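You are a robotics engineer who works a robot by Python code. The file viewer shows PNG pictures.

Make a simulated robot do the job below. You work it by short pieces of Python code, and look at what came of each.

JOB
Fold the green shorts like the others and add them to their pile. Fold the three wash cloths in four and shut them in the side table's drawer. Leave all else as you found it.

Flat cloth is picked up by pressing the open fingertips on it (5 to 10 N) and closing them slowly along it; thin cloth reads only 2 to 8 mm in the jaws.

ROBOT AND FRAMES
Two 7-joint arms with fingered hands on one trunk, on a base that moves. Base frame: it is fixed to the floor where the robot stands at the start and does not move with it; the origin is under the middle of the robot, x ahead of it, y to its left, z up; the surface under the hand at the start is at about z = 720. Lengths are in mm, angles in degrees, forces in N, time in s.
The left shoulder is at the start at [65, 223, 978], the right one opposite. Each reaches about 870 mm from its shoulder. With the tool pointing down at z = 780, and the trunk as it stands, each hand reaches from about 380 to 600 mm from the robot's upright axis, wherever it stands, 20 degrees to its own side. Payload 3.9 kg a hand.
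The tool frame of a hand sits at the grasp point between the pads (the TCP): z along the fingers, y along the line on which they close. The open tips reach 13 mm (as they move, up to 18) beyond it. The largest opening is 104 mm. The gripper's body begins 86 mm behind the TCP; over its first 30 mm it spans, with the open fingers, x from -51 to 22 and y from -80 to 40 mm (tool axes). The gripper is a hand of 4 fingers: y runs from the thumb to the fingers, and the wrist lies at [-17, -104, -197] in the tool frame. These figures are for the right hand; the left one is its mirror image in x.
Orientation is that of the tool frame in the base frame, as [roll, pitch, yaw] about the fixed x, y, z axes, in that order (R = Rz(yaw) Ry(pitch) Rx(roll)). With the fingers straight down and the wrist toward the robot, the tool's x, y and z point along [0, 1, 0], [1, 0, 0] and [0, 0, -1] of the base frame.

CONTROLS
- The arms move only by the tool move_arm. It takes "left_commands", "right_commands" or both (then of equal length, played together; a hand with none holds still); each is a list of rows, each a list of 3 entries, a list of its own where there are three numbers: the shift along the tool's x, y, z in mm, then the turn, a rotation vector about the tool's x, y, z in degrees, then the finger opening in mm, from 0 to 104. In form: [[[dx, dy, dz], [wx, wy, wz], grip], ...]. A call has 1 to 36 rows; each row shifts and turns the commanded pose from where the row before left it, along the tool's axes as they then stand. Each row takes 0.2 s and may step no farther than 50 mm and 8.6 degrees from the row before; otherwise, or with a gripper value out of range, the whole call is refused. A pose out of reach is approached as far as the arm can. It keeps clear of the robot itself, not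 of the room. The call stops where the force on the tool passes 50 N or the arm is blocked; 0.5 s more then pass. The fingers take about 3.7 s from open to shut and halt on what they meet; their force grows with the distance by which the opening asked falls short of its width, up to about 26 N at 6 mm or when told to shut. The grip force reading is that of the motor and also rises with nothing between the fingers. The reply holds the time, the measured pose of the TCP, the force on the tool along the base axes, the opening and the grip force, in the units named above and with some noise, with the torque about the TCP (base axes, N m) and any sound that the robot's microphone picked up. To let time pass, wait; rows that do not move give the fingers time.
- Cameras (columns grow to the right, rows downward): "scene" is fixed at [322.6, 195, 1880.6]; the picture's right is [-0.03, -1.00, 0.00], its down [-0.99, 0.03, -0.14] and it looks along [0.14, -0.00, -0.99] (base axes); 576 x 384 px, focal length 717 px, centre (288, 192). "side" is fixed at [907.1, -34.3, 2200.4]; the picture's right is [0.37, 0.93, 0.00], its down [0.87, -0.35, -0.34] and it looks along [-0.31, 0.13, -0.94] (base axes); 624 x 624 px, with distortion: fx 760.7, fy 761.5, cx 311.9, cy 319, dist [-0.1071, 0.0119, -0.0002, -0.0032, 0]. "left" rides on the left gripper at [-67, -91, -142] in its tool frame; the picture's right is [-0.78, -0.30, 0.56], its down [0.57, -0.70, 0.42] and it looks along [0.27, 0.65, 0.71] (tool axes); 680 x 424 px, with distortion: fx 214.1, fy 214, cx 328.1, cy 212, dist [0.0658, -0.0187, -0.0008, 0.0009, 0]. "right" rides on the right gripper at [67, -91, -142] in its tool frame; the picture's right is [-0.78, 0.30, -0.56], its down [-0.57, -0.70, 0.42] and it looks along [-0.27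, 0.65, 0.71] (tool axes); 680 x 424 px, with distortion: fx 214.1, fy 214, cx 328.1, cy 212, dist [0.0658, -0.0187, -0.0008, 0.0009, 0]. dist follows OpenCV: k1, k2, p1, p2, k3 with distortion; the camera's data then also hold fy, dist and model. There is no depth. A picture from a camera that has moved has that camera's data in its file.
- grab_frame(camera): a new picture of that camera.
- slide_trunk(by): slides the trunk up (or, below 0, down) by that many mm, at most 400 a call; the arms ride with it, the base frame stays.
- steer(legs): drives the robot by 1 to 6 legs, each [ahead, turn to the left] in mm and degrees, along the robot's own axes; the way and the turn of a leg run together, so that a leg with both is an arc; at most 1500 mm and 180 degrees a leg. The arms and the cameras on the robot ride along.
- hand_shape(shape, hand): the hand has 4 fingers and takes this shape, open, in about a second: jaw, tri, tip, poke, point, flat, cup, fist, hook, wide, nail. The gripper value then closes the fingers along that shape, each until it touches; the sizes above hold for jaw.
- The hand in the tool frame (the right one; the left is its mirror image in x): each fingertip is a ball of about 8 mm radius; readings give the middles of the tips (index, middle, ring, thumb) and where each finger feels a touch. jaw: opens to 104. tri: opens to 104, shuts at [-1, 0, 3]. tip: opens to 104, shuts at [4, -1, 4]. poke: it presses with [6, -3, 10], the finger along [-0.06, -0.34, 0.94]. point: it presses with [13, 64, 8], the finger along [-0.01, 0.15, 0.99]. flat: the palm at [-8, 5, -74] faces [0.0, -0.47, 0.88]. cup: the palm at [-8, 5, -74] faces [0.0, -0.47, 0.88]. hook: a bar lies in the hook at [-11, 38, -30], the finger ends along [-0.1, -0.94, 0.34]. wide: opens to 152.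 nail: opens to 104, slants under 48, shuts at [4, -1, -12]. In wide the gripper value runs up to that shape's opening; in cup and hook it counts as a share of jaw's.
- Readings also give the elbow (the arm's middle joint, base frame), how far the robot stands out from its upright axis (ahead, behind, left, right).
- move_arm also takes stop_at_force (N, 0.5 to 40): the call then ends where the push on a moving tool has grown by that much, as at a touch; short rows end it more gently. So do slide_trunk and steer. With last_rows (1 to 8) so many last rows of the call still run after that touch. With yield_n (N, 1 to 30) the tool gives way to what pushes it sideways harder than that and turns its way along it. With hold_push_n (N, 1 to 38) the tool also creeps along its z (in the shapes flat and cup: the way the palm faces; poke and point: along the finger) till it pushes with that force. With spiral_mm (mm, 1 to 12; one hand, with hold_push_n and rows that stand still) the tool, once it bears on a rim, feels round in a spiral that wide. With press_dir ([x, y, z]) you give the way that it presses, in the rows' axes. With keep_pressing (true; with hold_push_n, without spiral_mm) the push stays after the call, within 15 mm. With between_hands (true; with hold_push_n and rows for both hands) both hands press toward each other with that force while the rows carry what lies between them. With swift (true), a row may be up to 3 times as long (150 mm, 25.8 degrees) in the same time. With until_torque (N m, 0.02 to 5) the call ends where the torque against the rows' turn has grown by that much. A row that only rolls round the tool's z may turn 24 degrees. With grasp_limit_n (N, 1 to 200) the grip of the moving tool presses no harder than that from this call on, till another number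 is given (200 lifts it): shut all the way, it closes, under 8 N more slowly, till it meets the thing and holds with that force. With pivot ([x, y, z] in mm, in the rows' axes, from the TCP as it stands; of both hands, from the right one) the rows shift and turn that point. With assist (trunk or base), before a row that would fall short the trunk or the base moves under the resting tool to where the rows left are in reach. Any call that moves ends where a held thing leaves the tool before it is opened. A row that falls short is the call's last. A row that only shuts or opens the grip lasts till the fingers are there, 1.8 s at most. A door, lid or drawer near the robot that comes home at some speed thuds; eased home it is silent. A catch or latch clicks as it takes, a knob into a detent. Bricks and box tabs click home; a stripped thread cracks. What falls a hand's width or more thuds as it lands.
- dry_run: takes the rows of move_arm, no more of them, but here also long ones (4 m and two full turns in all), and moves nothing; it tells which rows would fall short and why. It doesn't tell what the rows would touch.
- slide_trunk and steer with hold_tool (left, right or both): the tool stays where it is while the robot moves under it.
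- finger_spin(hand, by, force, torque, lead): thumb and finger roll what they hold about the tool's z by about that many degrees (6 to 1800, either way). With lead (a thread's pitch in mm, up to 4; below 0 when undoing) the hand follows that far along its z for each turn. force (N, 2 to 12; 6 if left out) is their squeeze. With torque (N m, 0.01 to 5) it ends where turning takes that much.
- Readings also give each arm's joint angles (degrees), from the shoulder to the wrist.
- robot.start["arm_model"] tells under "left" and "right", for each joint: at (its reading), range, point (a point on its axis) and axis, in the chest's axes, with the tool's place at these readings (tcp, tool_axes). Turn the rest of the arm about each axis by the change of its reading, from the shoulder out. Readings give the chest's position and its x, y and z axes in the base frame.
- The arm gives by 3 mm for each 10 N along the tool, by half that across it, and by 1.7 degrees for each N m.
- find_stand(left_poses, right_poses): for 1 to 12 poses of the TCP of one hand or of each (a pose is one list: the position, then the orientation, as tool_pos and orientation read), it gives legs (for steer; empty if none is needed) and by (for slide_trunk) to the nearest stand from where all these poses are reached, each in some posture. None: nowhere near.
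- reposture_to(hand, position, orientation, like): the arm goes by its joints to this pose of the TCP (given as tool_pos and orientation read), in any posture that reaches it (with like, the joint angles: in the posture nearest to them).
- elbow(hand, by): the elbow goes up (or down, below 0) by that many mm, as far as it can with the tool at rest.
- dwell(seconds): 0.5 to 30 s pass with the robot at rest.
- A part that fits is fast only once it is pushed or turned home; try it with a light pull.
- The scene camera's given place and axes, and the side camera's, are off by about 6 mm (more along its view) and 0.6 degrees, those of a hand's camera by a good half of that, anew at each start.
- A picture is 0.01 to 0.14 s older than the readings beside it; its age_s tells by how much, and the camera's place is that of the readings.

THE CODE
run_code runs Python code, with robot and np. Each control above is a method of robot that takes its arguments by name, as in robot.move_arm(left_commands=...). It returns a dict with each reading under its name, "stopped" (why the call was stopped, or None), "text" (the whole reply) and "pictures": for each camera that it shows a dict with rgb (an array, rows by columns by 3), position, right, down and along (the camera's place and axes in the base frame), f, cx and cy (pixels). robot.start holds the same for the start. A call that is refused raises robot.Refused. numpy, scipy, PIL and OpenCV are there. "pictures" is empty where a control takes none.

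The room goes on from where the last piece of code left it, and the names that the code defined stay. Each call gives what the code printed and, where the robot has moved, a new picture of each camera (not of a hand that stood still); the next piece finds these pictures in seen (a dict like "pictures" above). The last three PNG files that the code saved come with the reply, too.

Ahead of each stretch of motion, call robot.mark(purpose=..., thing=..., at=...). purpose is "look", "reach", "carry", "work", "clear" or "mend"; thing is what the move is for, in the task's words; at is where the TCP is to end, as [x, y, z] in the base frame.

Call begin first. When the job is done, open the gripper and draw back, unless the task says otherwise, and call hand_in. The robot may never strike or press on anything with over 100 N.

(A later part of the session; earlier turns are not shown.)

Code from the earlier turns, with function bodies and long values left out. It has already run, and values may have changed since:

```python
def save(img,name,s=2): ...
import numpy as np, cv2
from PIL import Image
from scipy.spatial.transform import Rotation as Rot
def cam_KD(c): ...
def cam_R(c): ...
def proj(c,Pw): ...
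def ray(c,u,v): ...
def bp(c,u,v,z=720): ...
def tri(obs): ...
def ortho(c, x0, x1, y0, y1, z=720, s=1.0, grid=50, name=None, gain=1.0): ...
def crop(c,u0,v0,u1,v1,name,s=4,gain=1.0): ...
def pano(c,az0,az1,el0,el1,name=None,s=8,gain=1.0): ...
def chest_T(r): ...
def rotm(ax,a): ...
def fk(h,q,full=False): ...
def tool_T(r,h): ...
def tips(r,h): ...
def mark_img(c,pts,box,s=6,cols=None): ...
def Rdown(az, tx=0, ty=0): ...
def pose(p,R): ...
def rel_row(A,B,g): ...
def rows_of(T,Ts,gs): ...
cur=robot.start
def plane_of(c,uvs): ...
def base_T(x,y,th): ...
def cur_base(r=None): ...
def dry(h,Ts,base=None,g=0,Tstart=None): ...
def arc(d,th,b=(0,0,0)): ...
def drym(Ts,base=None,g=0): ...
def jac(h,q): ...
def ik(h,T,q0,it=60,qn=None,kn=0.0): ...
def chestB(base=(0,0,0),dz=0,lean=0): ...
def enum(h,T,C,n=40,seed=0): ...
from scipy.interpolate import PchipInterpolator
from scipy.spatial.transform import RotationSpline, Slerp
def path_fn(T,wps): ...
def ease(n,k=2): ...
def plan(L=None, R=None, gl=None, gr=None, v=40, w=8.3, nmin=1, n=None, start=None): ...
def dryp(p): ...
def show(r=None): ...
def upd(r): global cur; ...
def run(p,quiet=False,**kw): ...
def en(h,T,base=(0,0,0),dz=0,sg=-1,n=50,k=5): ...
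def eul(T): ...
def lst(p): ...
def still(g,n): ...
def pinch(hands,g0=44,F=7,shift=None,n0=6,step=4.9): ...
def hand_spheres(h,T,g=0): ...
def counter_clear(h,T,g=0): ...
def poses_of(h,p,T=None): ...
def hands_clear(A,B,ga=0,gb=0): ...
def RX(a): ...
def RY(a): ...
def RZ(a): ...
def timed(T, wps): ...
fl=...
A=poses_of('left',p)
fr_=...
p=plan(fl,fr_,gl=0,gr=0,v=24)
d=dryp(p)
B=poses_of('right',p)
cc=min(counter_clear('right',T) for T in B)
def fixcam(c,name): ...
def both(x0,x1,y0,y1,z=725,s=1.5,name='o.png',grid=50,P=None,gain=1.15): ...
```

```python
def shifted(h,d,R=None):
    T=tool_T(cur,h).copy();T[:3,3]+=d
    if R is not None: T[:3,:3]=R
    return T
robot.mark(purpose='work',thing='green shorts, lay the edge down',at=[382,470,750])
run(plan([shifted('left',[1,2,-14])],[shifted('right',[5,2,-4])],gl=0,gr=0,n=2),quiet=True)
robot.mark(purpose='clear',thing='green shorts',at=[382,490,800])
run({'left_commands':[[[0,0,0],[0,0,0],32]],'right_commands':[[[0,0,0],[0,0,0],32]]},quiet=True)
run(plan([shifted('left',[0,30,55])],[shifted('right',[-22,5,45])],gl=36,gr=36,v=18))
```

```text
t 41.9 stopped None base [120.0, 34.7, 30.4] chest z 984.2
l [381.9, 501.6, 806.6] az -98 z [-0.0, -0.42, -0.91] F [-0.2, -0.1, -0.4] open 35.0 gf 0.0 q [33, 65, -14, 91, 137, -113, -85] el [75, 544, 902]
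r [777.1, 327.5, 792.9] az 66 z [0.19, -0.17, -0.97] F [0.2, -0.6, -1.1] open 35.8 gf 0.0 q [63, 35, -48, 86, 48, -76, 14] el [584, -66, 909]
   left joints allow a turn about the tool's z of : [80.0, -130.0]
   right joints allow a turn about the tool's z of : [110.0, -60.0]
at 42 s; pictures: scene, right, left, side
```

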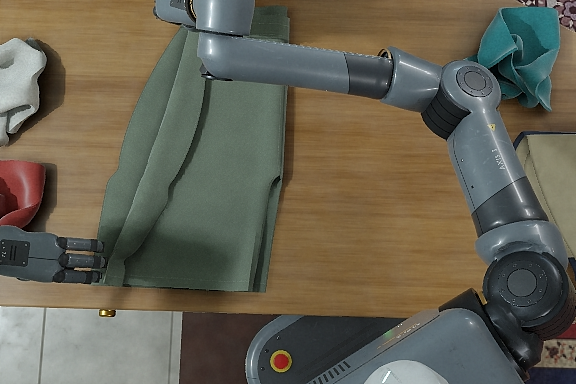

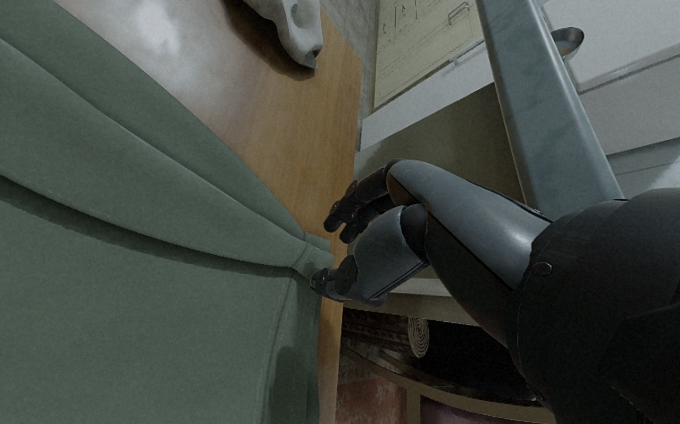

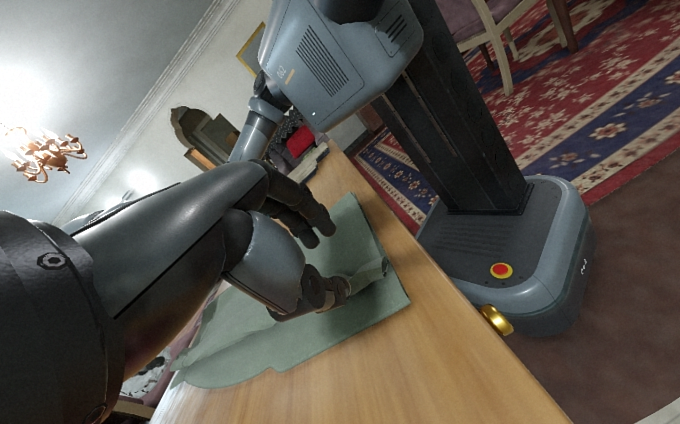

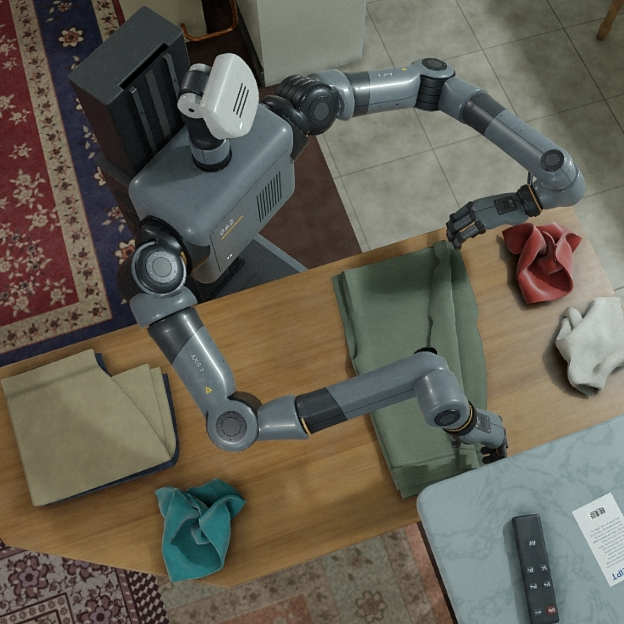

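```python
P4=dict(seen)
both(290,870,130,580,P=seen,s=1.6,z=735)
crop(seen['left'],150,170,450,424,'i1.png',s=4,gain=1.3)
crop(seen['right'],0,60,400,424,'i2.png',s=3,gain=1.8)
```

```text
at 42 s; pictures: o.png, i1.png, i2.png
```

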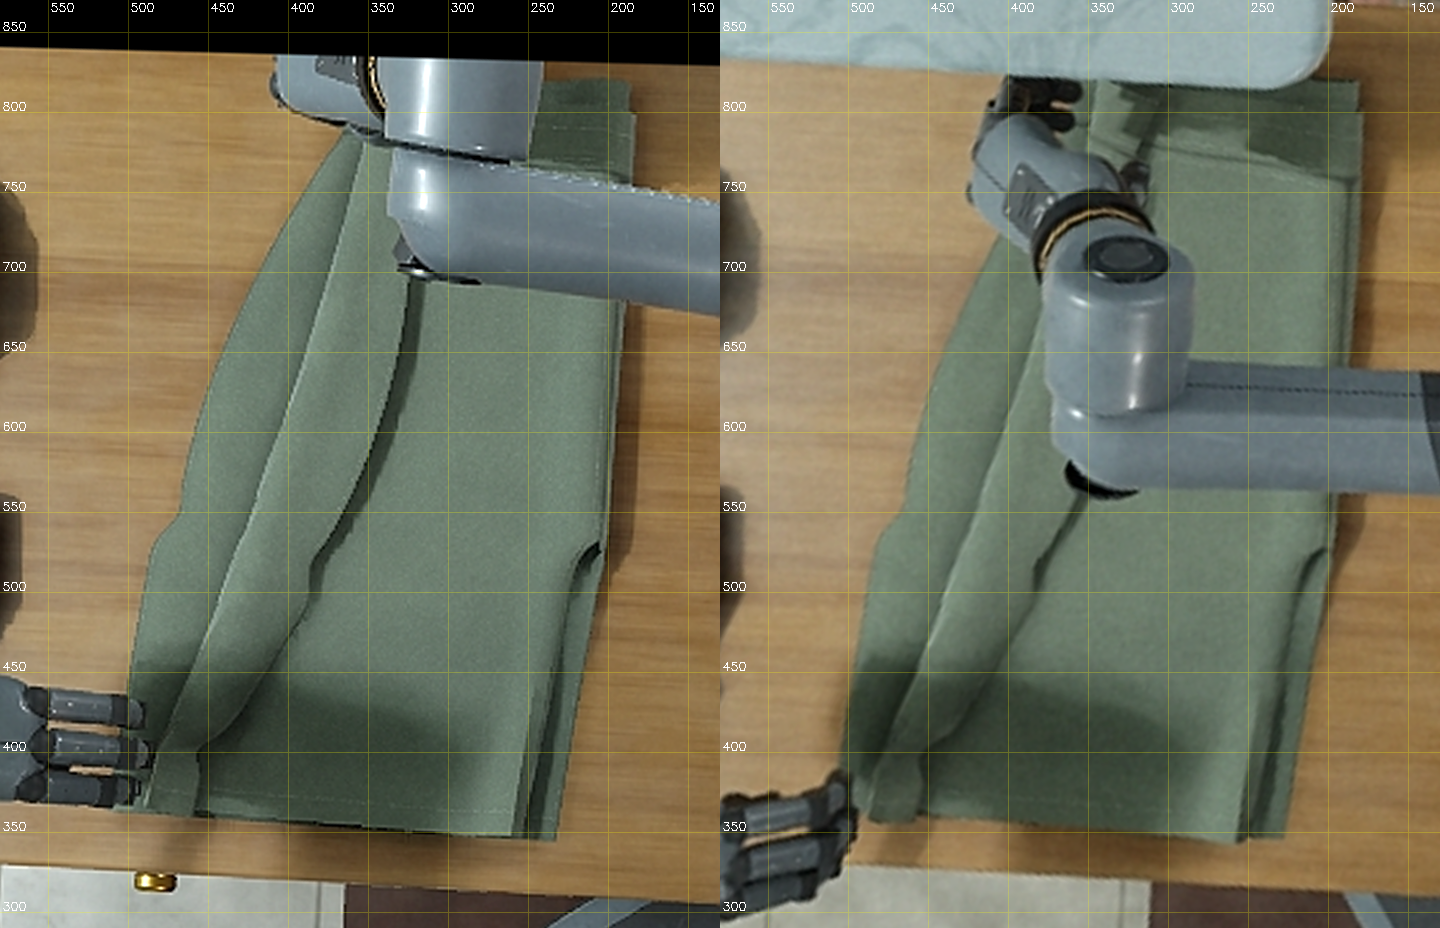

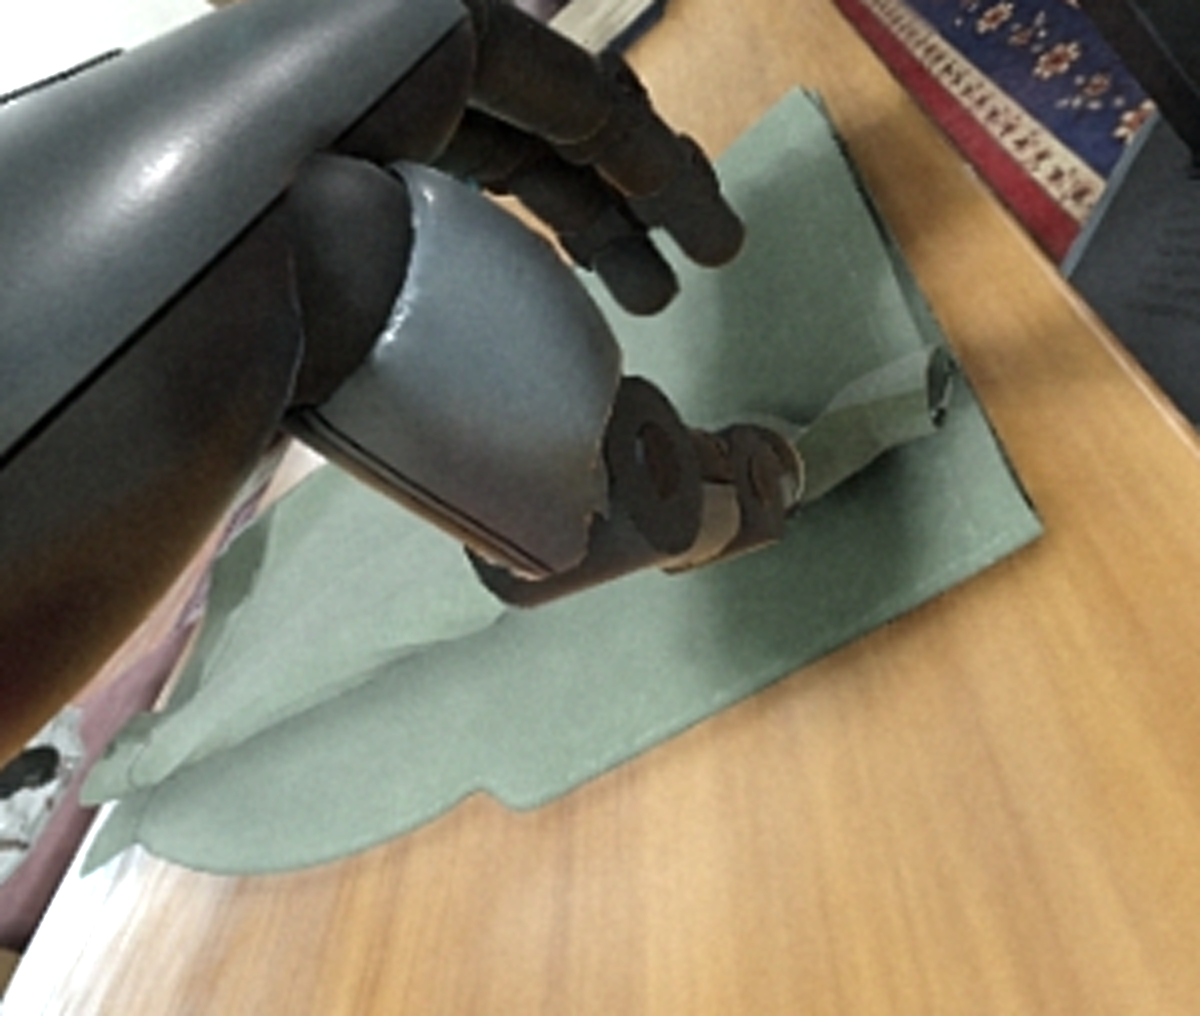

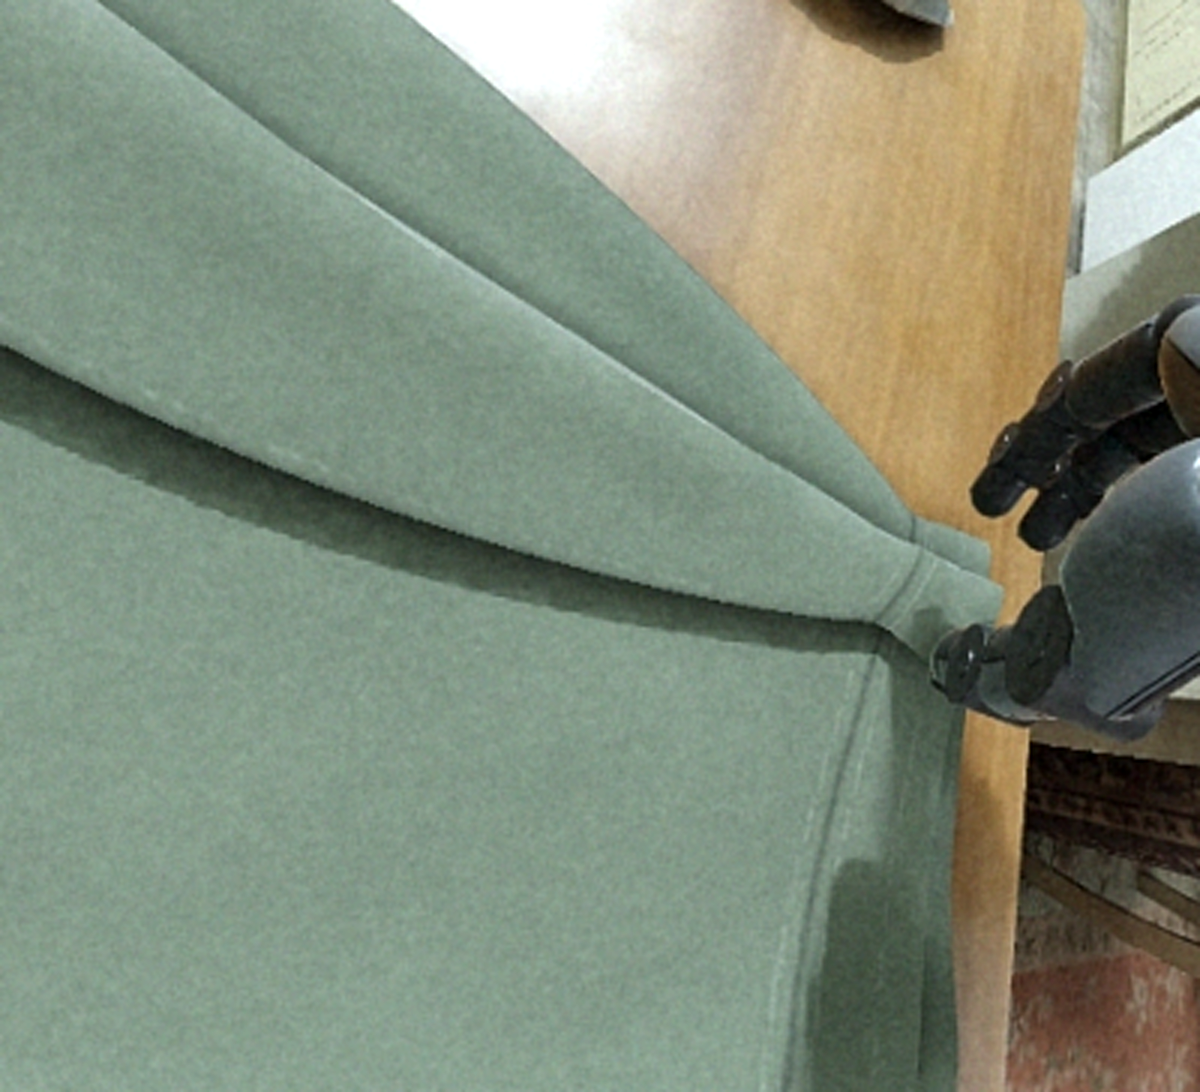

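```python
def at_tip(R,tip,p):
    return pose(np.array(p,float)-R@np.array(tip,float),R)
nrm=np.array([np.cos(np.radians(72)),np.sin(np.radians(72)),0])
RL=Rdown(-108,12);RR=Rdown(70,-12)
tl=(11,43,3.7);tr=(0,-44,2)
sL=np.array([492,362,748.]);sR=np.array([668,303,748.])
pL=[at_tip(RL,tl,sL+[-15,10,35]),at_tip(RL,tl,sL)]
pR=[at_tip(RR,tr,sR+[15,0,35]),at_tip(RR,tr,sR)]
p=plan(pL,pR,gl=70,gr=70,v=25)
eL=at_tip(RL,tl,sL+140*nrm);eR=at_tip(RR,tr,sR+140*nrm)
p2=plan(pL+[eL],pR+[eR],gl=70,gr=70,v=25)
d=dryp(p2);print(d)
A=poses_of('left',p2);B=poses_of('right',p2)
print(min(counter_clear('right',T,70) for T in B),min(hands_clear(a,b,70,70) for a,b in zip(A,B)))
if 'every' in d[1]:
    robot.mark(purpose='reach',thing='green shorts, turned-back edge',at=lst(pL[-1][:3,3]))
    run(p,quiet=True)
    r=run({'left_commands':still(70,6),'right_commands':still(70,6)},hold_push_n=2)
    print(tips(cur,'left'),tips(cur,'right'))
```

```text
(26, 'every row is in reach')
30.33639531253249 67.89517439553285
t 45.6 stopped None base [120.0, 34.7, 30.4] chest z 983.7
l [494.1, 404.9, 756.6] az -108 z [0.06, 0.19, -0.98] F [0.1, 0.0, 0.4] open 70.1 gf 0.1 q [55, 54, -44, 108, 103, -99, -75] el [179, 534, 921]
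r [682.6, 344.1, 753.1] az 70 z [0.07, 0.19, -0.98] F [0.4, 0.3, 0.1] open 70.9 gf 0.2 q [44, 38, -44, 106, 42, -59, 23] el [555, -130, 835]
   left_mean force : [0.26, 0.2, 0.24]
   right_mean force : [0.28, 0.47, -0.08]
   left joints allow a turn about the tool's z of : [120.0, -170.0]
   right joints allow a turn about the tool's z of : [90.0, -120.0]
[[471.6 370.2 744. ]
 [492.  363.1 744.1]
 [512.3 355.3 747.9]
 [508.  446.3 762.4]] [[686.5 387.8 757.7]
 [708.  380.9 758.5]
 [728.1 372.3 760.7]
 [667.8 304.2 741.4]]
at 46 s; pictures: scene, right, left, side
```

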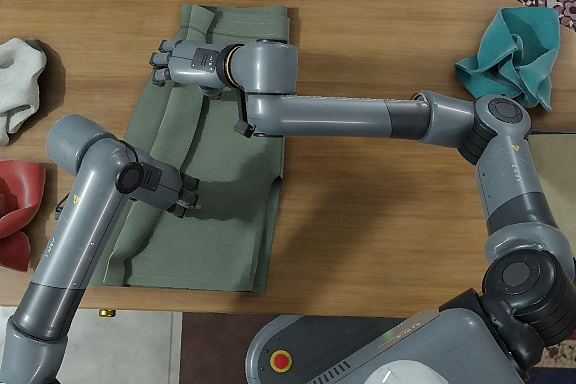

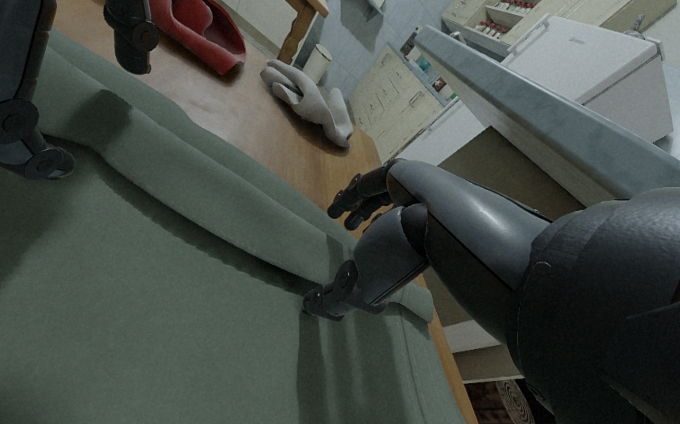

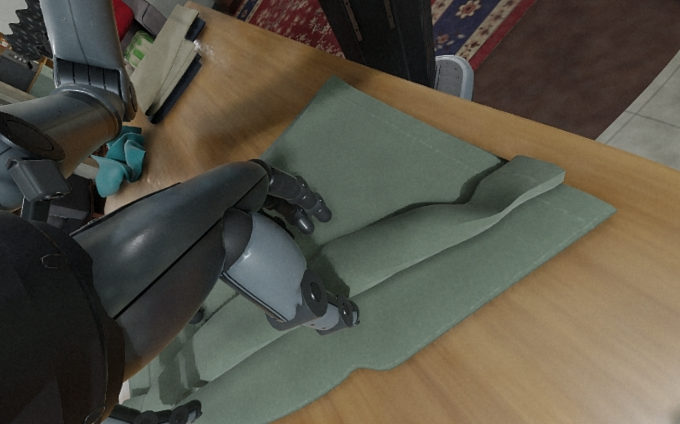

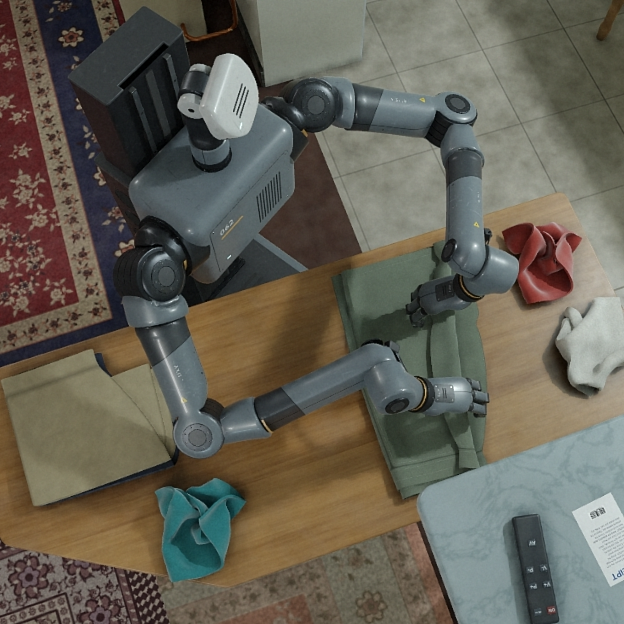

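```python
robot.mark(purpose='work',thing='green shorts, brush the edge flat',at=lst(eL[:3,3]))
r=run({'left_commands':still(70,6),'right_commands':still(70,6)},hold_push_n=3.5,quiet=True)
print(cur['left_wrist_force'],cur['right_wrist_force'],tips(cur,'left')[1],tips(cur,'right')[3])
if min(cur['left_wrist_force'][2],cur['right_wrist_force'][2])<1.5:
    r=run({'left_commands':still(70,4),'right_commands':still(70,4)},hold_push_n=3.5,quiet=True)
    print(cur['left_wrist_force'],cur['right_wrist_force'],tips(cur,'left')[1],tips(cur,'right')[3])
if min(cur['left_wrist_force'][2],cur['right_wrist_force'][2])>1.5:
    W={h:[shifted(h,[0,0,4.5]),shifted(h,nrm*35+[0,0,4.5]),shifted(h,nrm*75+[0,0,7])] for h in('left','right')}
    run(plan(W['left'],W['right'],gl=70,gr=70,v=12))
```

```text
[0.1, 0.2, 0.2] [0.1, -0.2, 3.0] [492.5 364.6 736.5] [667.3 304.8 736.5]
[0.5, -0.1, 1.6] [0.7, -0.4, 3.1] [492.4 364.3 732.9] [668.1 305.1 736.5]
t 51.1 stopped None base [120.0, 34.7, 30.4] chest z 983.7
l [518.4, 479.5, 751.1] az -108 z [0.06, 0.19, -0.98] F [0.1, -0.3, 0.4] open 70.9 gf 0.0 q [58, 53, -44, 93, 102, -103, -88] el [192, 531, 927]
r [706.5, 417.3, 753.6] az 70 z [0.07, 0.19, -0.98] F [0.3, 0.2, -0.6] open 70.4 gf 0.1 q [54, 27, -47, 88, 43, -56, 20] el [559, -55, 853]
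   left joints allow a turn about the tool's z of : [100.0, -180.0]
   right joints allow a turn about the tool's z of : [100.0, -60.0]
at 51 s; pictures: scene, right, left, side
```

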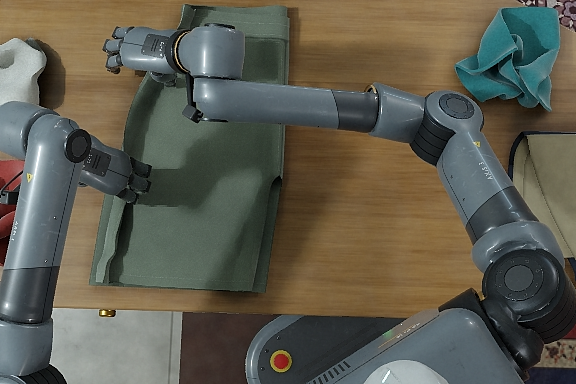

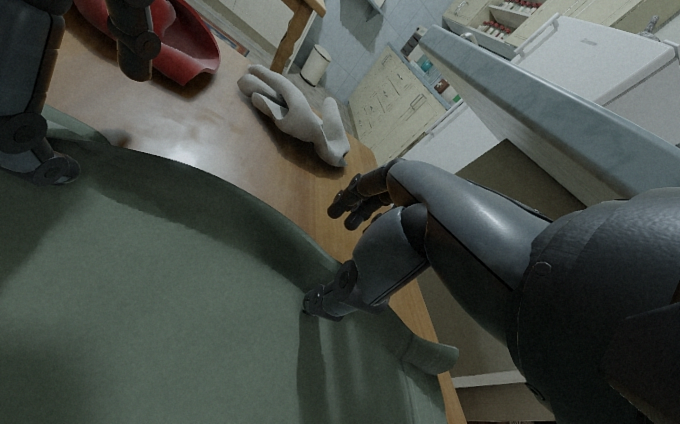

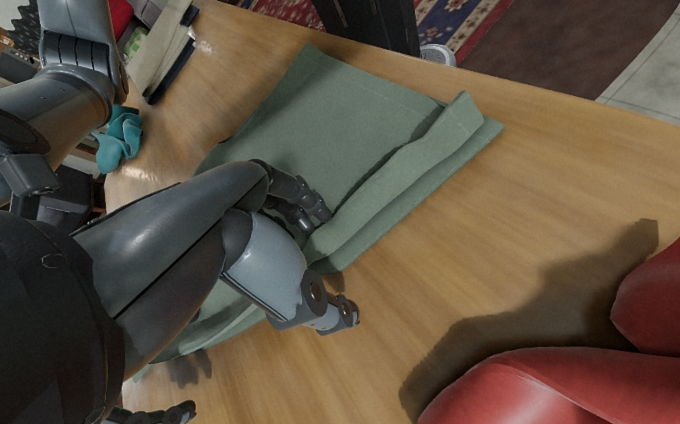

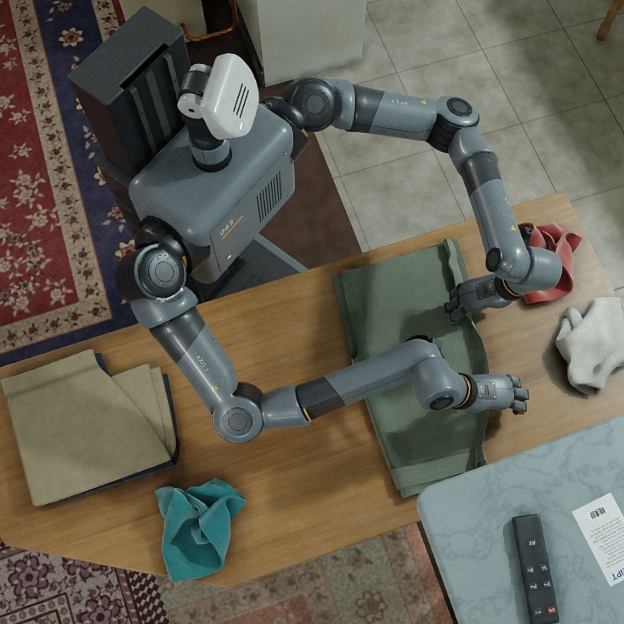

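```python
a0=tips(cur,'left')[1];b0=tips(cur,'right')[3]
a1=np.array([487,515,a0[2]]);b1=np.array([733,442,b0[2]])
gl_=lambda u:70-36*u
fl=lambda u:at_tip(Rdown(-108+10*u,12),(11,gl_(u)/2+8,3.7),a0+(a1-a0)*u)
fr_=lambda u:at_tip(Rdown(70-10*u,-12),(0,-gl_(u)/2-9,2),b0+(b1-b0)*u)
p=plan(fl,fr_,gl=gl_,gr=gl_,v=13);d=dryp(p);print(d,min(counter_clear('right',T,50) for T in poses_of('right',p)))
if 'every' in d[1]: run(p)
```

```text
(8, 'every row is in reach') 73.03728469065304
t 53.6 stopped None base [120.0, 34.7, 30.4] chest z 983.7
l [479.5, 540.1, 747.9] az -98 z [0.03, 0.21, -0.98] F [0.1, 0.1, 0.1] open 33.4 gf 0.0 q [52, 61, -39, 93, 103, -101, -87] el [145, 546, 931]
r [745.1, 463.4, 750.1] az 60 z [0.1, 0.18, -0.98] F [0.5, 0.2, -0.5] open 30.6 gf 0.1 q [62, 18, -48, 69, 36, -53, 27] el [547, 3, 871]
   left joints allow a turn about the tool's z of : [100.0, -180.0]
   right joints allow a turn about the tool's z of : [70.0, -40.0]
at 54 s; pictures: scene, right, left, side
```

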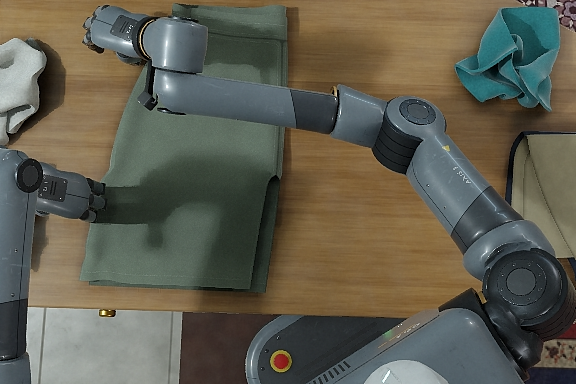

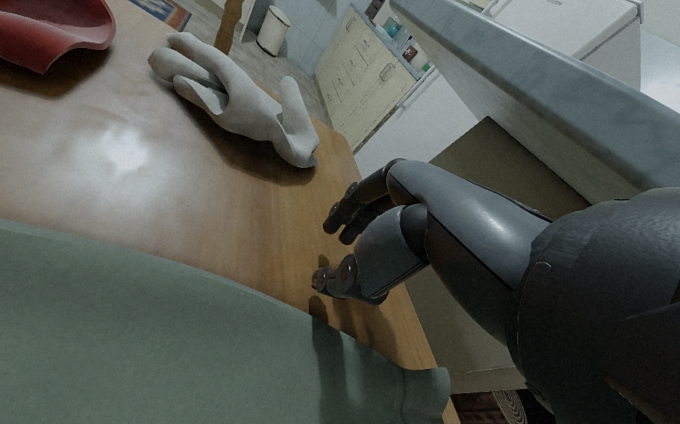

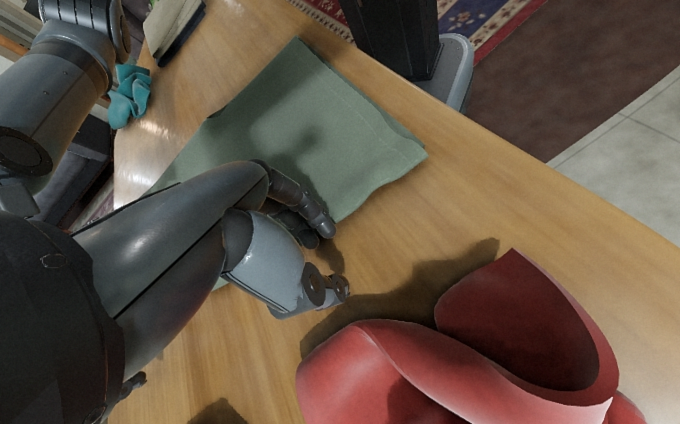

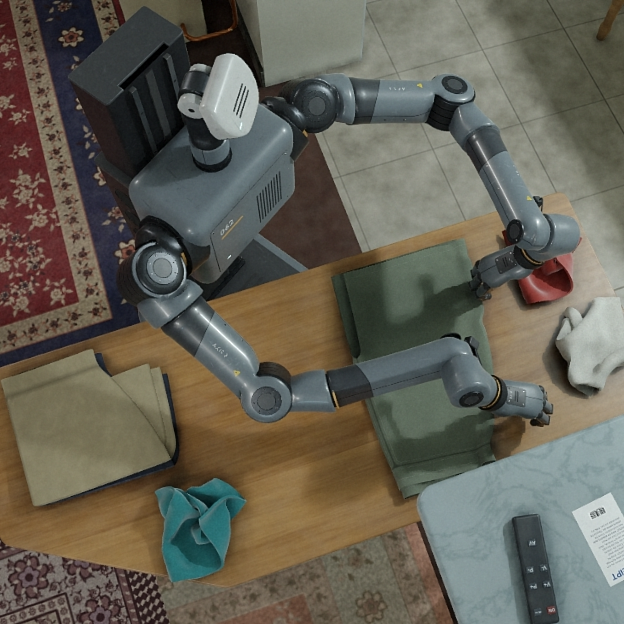

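```python
def before(T,legs):
    b=tuple(cur['robot x, y, heading'])
    for d,th in legs: b=arc(d,th,b)
    return cur_base()@np.linalg.inv(base_T(*b))@T
legs=[[0,-10]]
hL=pose((745,372,800),Rdown(-16));hR=pose((750,200,800),Rdown(10))
bL=before(hL,legs);bR=before(hR,legs)
fl=timed(tool_T(cur,'left'),[(0.3,pose((495,545,800),Rdown(-80,6))),(0.7,pose((620,510,815),Rdown(-35))),(1,bL)])
fr_=timed(tool_T(cur,'right'),[(0.3,pose((735,415,790),Rdown(45,-6))),(0.7,pose((715,335,800),Rdown(27))),(1,bR)])
p=plan(fl,fr_,gl=44,gr=44,v=35);d=dryp(p)
A=poses_of('left',p);B=poses_of('right',p)
print(d,min(counter_clear('right',T,44) for T in B),min(hands_clear(a,b,44,44) for a,b in zip(A,B)),counter_clear('left',hL,44),counter_clear('right',hR,44))
if 'every' in d[1] and min(hands_clear(a,b,44,44) for a,b in zip(A,B))>10:
    robot.mark(purpose='reach',thing='green shorts, waistband',at=lst(hL[:3,3]))
    run(p,quiet=True);upd(robot.steer(legs=legs));show()
```

```text
(16, 'every row is in reach') 59.95822498022338 43.065528007516946 49.09242800239454 34.10304706966514
t 59.0 stopped None base [122.4, 32.3, 20.0] chest z 982.0
l [745.6, 371.6, 800.6] az -16 z [0.0, 0.0, -1.0] F [0.2, 0.0, 0.2] open 43.8 gf 0.0 q [63, 49, -49, 91, 68, -64, 14] el [301, 499, 934]
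r [749.9, 200.2, 798.5] az 10 z [0.0, 0.0, -1.0] F [0.1, 0.3, -0.3] open 41.0 gf 0.0 q [52, 28, -42, 101, 24, -99, 65] el [533, -136, 846]
at 59 s; pictures: scene, right, left, side
```

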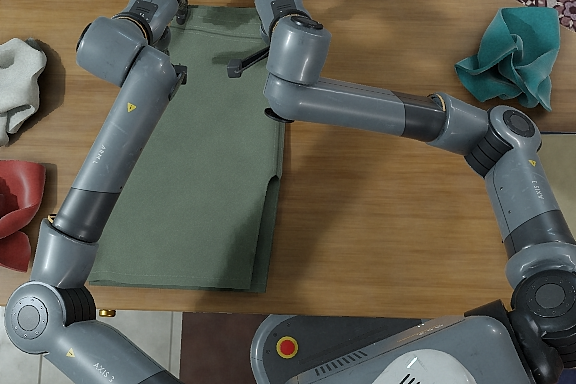

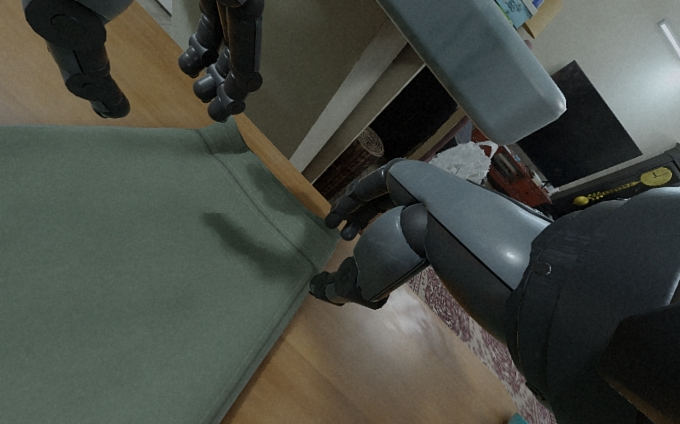

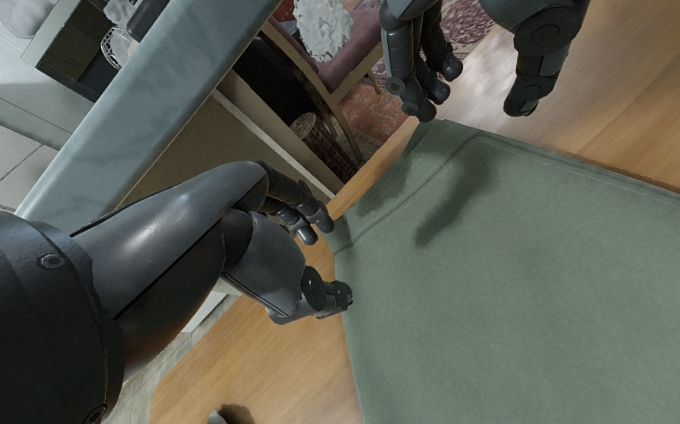

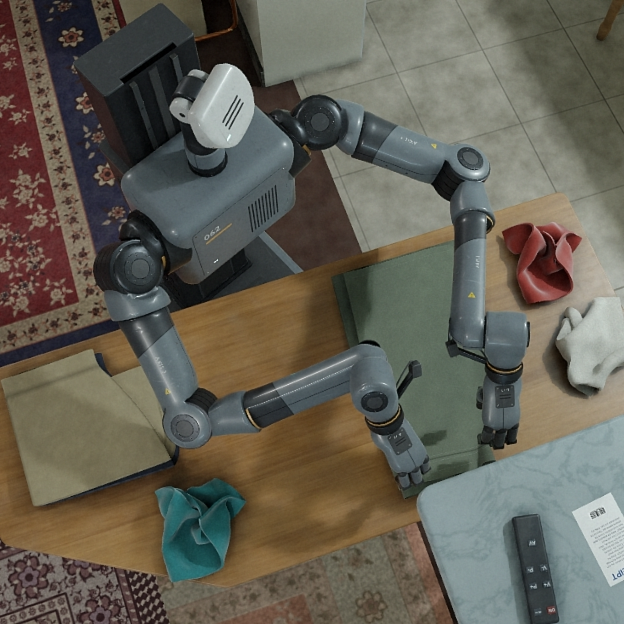

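```python
def hands_ortho(x0,x1,y0,y1,z,s=3,grid=20,P=None,name='o.png',keys=('left','right'),gain=1.6):
    P=P or seen
    ims=[ortho(fixcam(P[k],k),x0,x1,y0,y1,z,s,grid,gain=gain) for k in keys]
    Image.fromarray(np.hstack(ims)).save(name)
hands_ortho(700,870,160,420,728,s=3)
hands_ortho(700,870,160,420,728,s=3,keys=('scene','side'),name='o2.png',gain=1.2)
```

```text
at 59 s; pictures: o.png, o2.png
```

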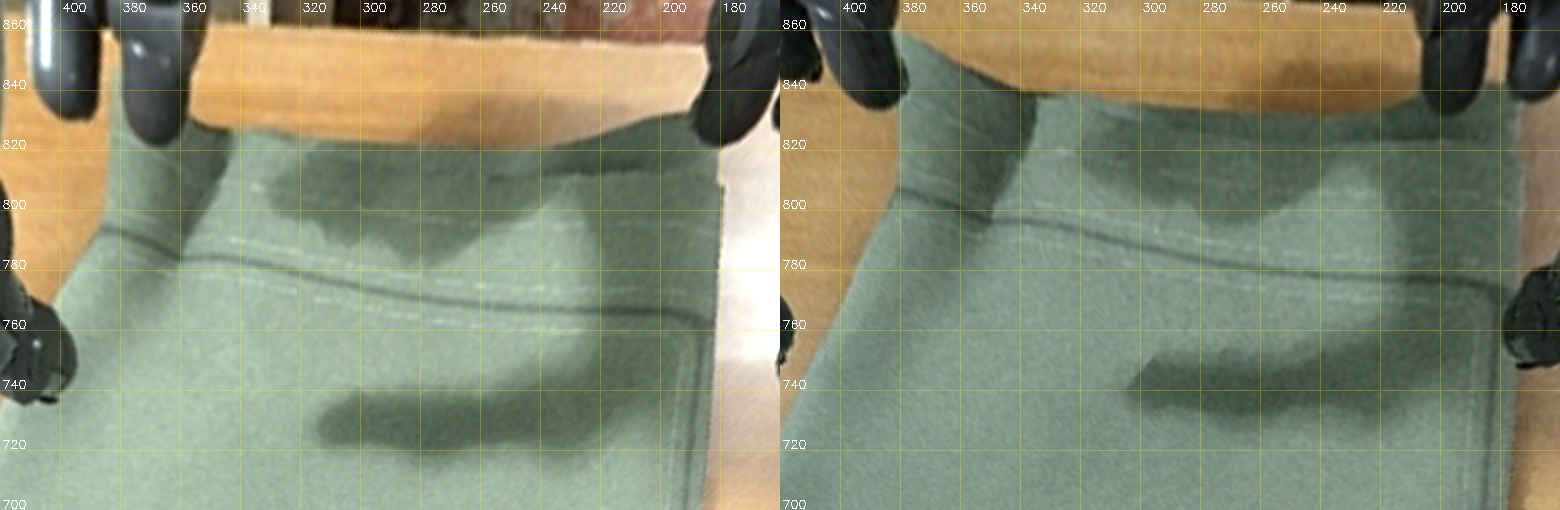

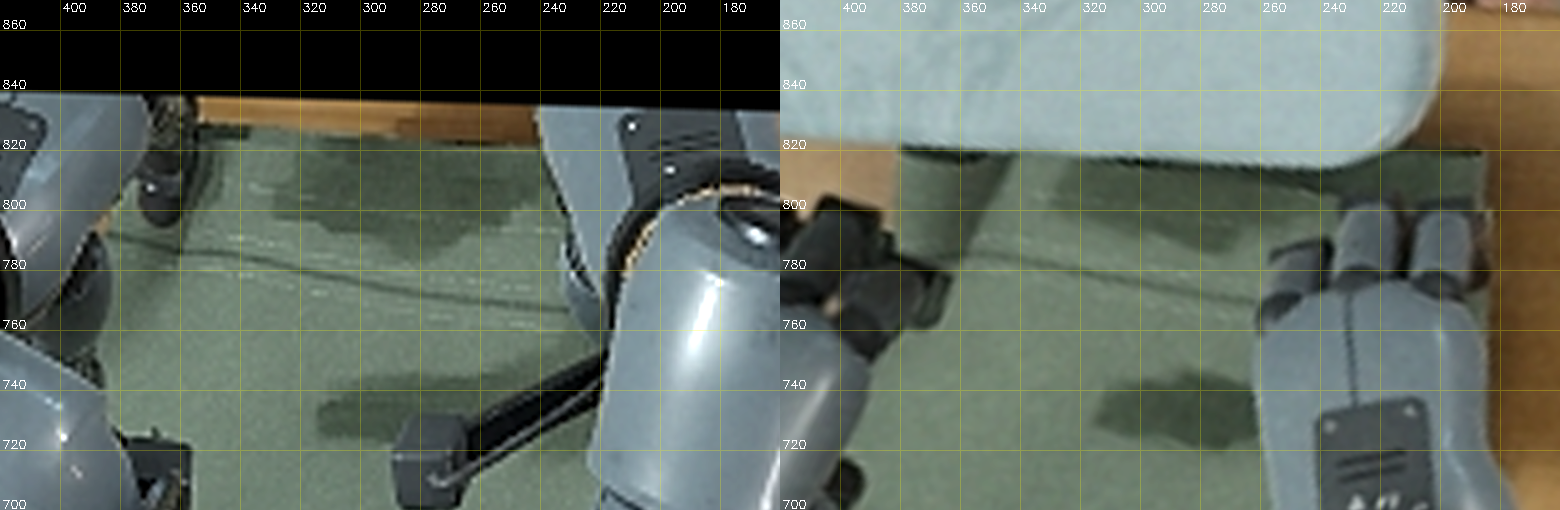

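```python
gL=pose((796,352,744),Rdown(-17));gR=pose((783,207,746),Rdown(11))
p=plan([pose((790,355,770),Rdown(-17)),gL],[pose((778,206,770),Rdown(11)),gR],gl=46,gr=46,v=18);d=dryp(p)
print(d,hands_clear(gL,gR,44,44),counter_clear('left',gL,44),min(counter_clear('right',T,44) for T in poses_of('right',p)))
if 'every' in d[1]:
    robot.mark(purpose='reach',thing='green shorts, waistband',at=lst(gL[:3,3]))
    run(p,quiet=True)
    robot.mark(purpose='work',thing='green shorts, pinch the waistband',at=[786,355,738])
    pinch(['left','right'],g0=46,F=8,shift={'left':-12,'right':-12})
```

```text
(7, 'every row is in reach') 19.76926216002093 36.451964722108954 19.78656254278463
pressed [('left', [795.6, 351.9, 734.2], [-0.2, 0.5, 7.9]), ('right', [783.0, 206.7, 738.9], [1.1, 0.4, 6.8])]
t 65.6 stopped None base [122.4, 32.3, 19.9] chest z 982.2
l [784.6, 350.2, 734.7] az -17 z [0.01, -0.01, -1.0] F [2.4, -6.4, 8.9] open 6.7 gf 26.1 q [62, 39, -53, 78, 64, -57, 10] el [332, 463, 907]
r [772.1, 206.9, 739.6] az 11 z [0.01, 0.01, -1.0] F [3.4, 6.7, 9.1] open 7.4 gf 26.1 q [49, 26, -45, 94, 20, -89, 63] el [523, -138, 829]
   left_mean force : [2.24, -6.22, 9.21]
   right_mean force : [3.45, 6.5, 9.04]
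   left joints allow a turn about the tool's z of : [40.0, -20.0]
   right joints allow a turn about the tool's z of : [40.0, -120.0]
left [[-8.5, 13.7, 4.3], [11.3, 12.9, 4.6], [29.7, 6.7, 1.5], [-1.8, 0.9, -2.8]]
right [[7.6, 14.6, 4.4], [-11.1, 14.7, 3.4], [-29.7, 7.0, 0.9], [2.1, -1.9, -0.8]]
at 66 s; pictures: scene, right, left, side
```

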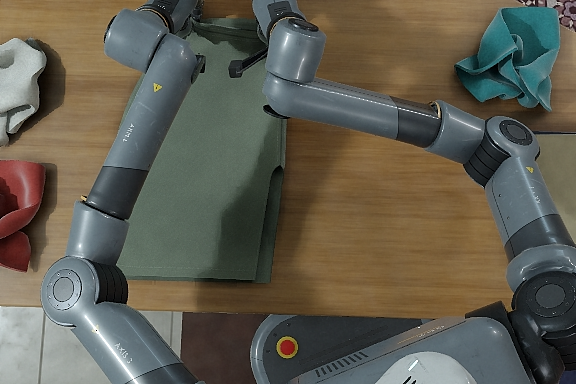

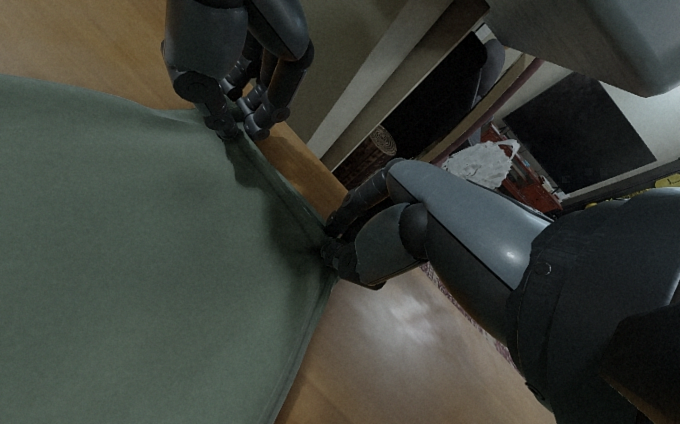

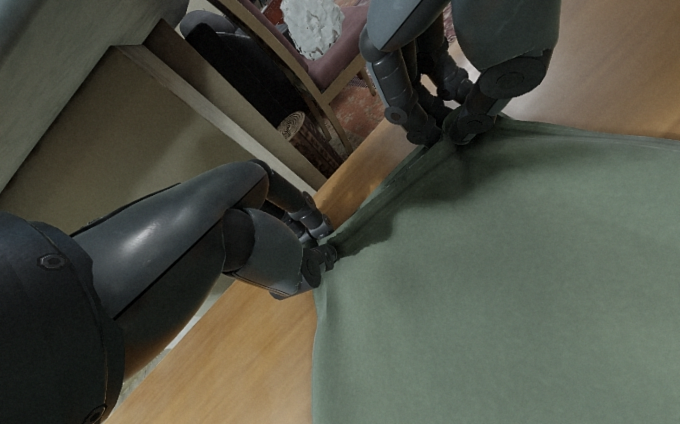

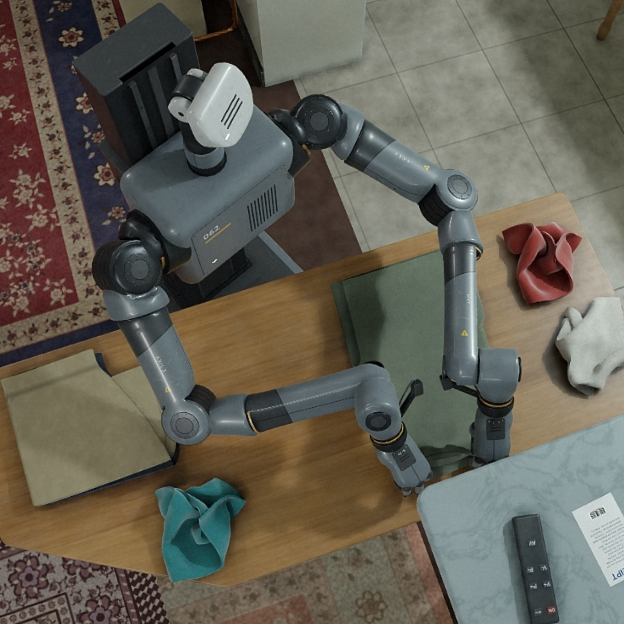

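```python
def pair(c,psi,half,azl,azr,Rx=np.eye(3),dzr=0):
    # c centre, psi heading of the pair (deg)
    n=np.array([-np.sin(np.radians(psi)),np.cos(np.radians(psi)),0]);c=np.array(c,float)
    return pose(c+half*n,RZ(psi)@Rx@Rdown(azl)),pose(c-half*n+[0,0,dzr],RZ(psi)@Rx@Rdown(azr))
w=[pair((762,280,775),-5,70.5,-13,15,dzr=4),pair((715,282,845),-6,70.5,-13,15,RY(-5),dzr=4),pair((668,286,885),-8,70.5,-13,15,RY(-8),dzr=4)]
p=plan([a for a,b in w],[b for a,b in w],gl=0,gr=0,v=22);d=dryp(p)
A=poses_of('left',p);B=poses_of('right',p)
print(d,min(counter_clear('left',T) for T in A),min(counter_clear('right',T) for T in B),min(hands_clear(a,b) for a,b in zip(A,B)))
if 'every' in d[1]:
    robot.mark(purpose='work',thing='green shorts, fold waistband to the hems',at=lst(w[-1][0][:3,3]))
    run(p)
```

```text
(11, 'every row is in reach') 33.158653937107445 35.441223573638695 14.948764763697625
t 68.5 stopped None base [122.3, 32.3, 19.9] chest z 981.1
l [678.4, 357.1, 878.5] az -21 z [0.13, -0.01, -0.99] F [0.1, -2.8, -0.4] open 5.6 gf 26.0 q [57, 62, -38, 113, 72, -66, 17] el [243, 535, 948]
r [658.4, 216.9, 882.1] az 7 z [0.13, -0.03, -0.99] F [0.8, 2.7, -1.0] open 5.6 gf 26.5 q [64, 29, -50, 116, 28, -117, 80] el [556, -117, 899]
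   left joints allow a turn about the tool's z of : [120.0, -20.0]
   right joints allow a turn about the tool's z of : [50.0, -240.0]
at 69 s; pictures: scene, right, left, side
```

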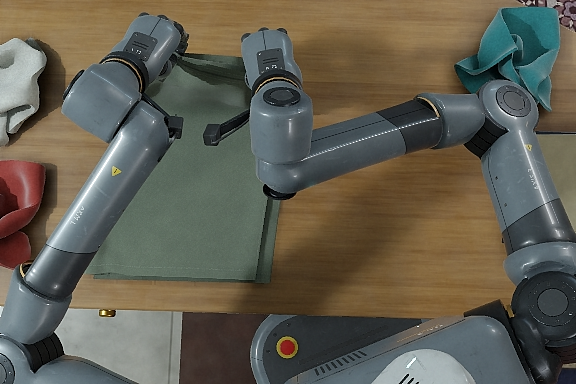

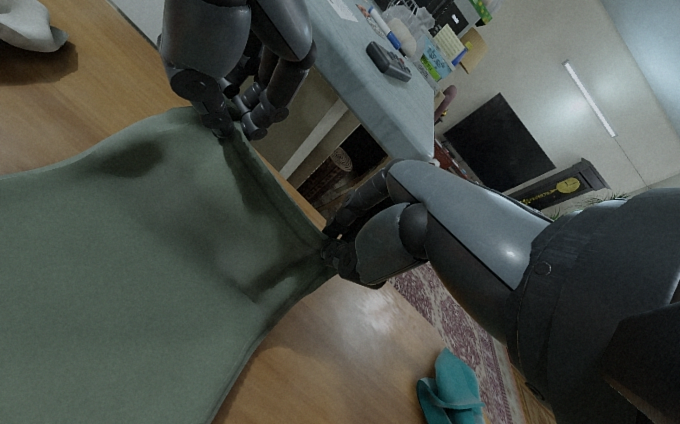

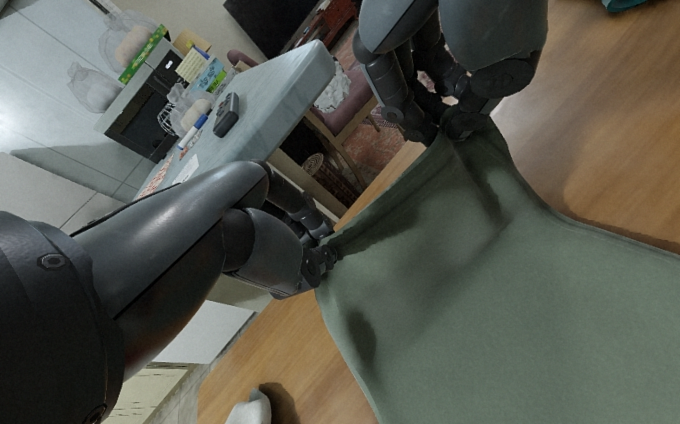

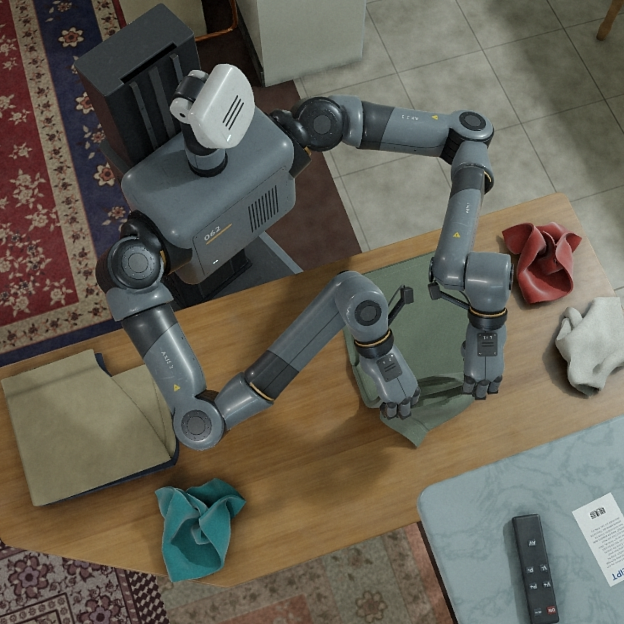

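```python
P5=dict(seen)
crop(seen['side'],330,340,530,480,'j1.png',s=7,gain=1.3)
crop(seen['right'],100,40,400,340,'j2.png',s=4,gain=2)
crop(seen['left'],270,60,570,360,'j3.png',s=4,gain=2)
print(bp(fixcam(seen['side'],'side'),417,445,722),bp(fixcam(seen['side'],'side'),417,445,780))
```

```text
[734.1 251.7 722. ] [740.7 240.4 780. ]
at 69 s; pictures: j1.png, j2.png, j3.png
```

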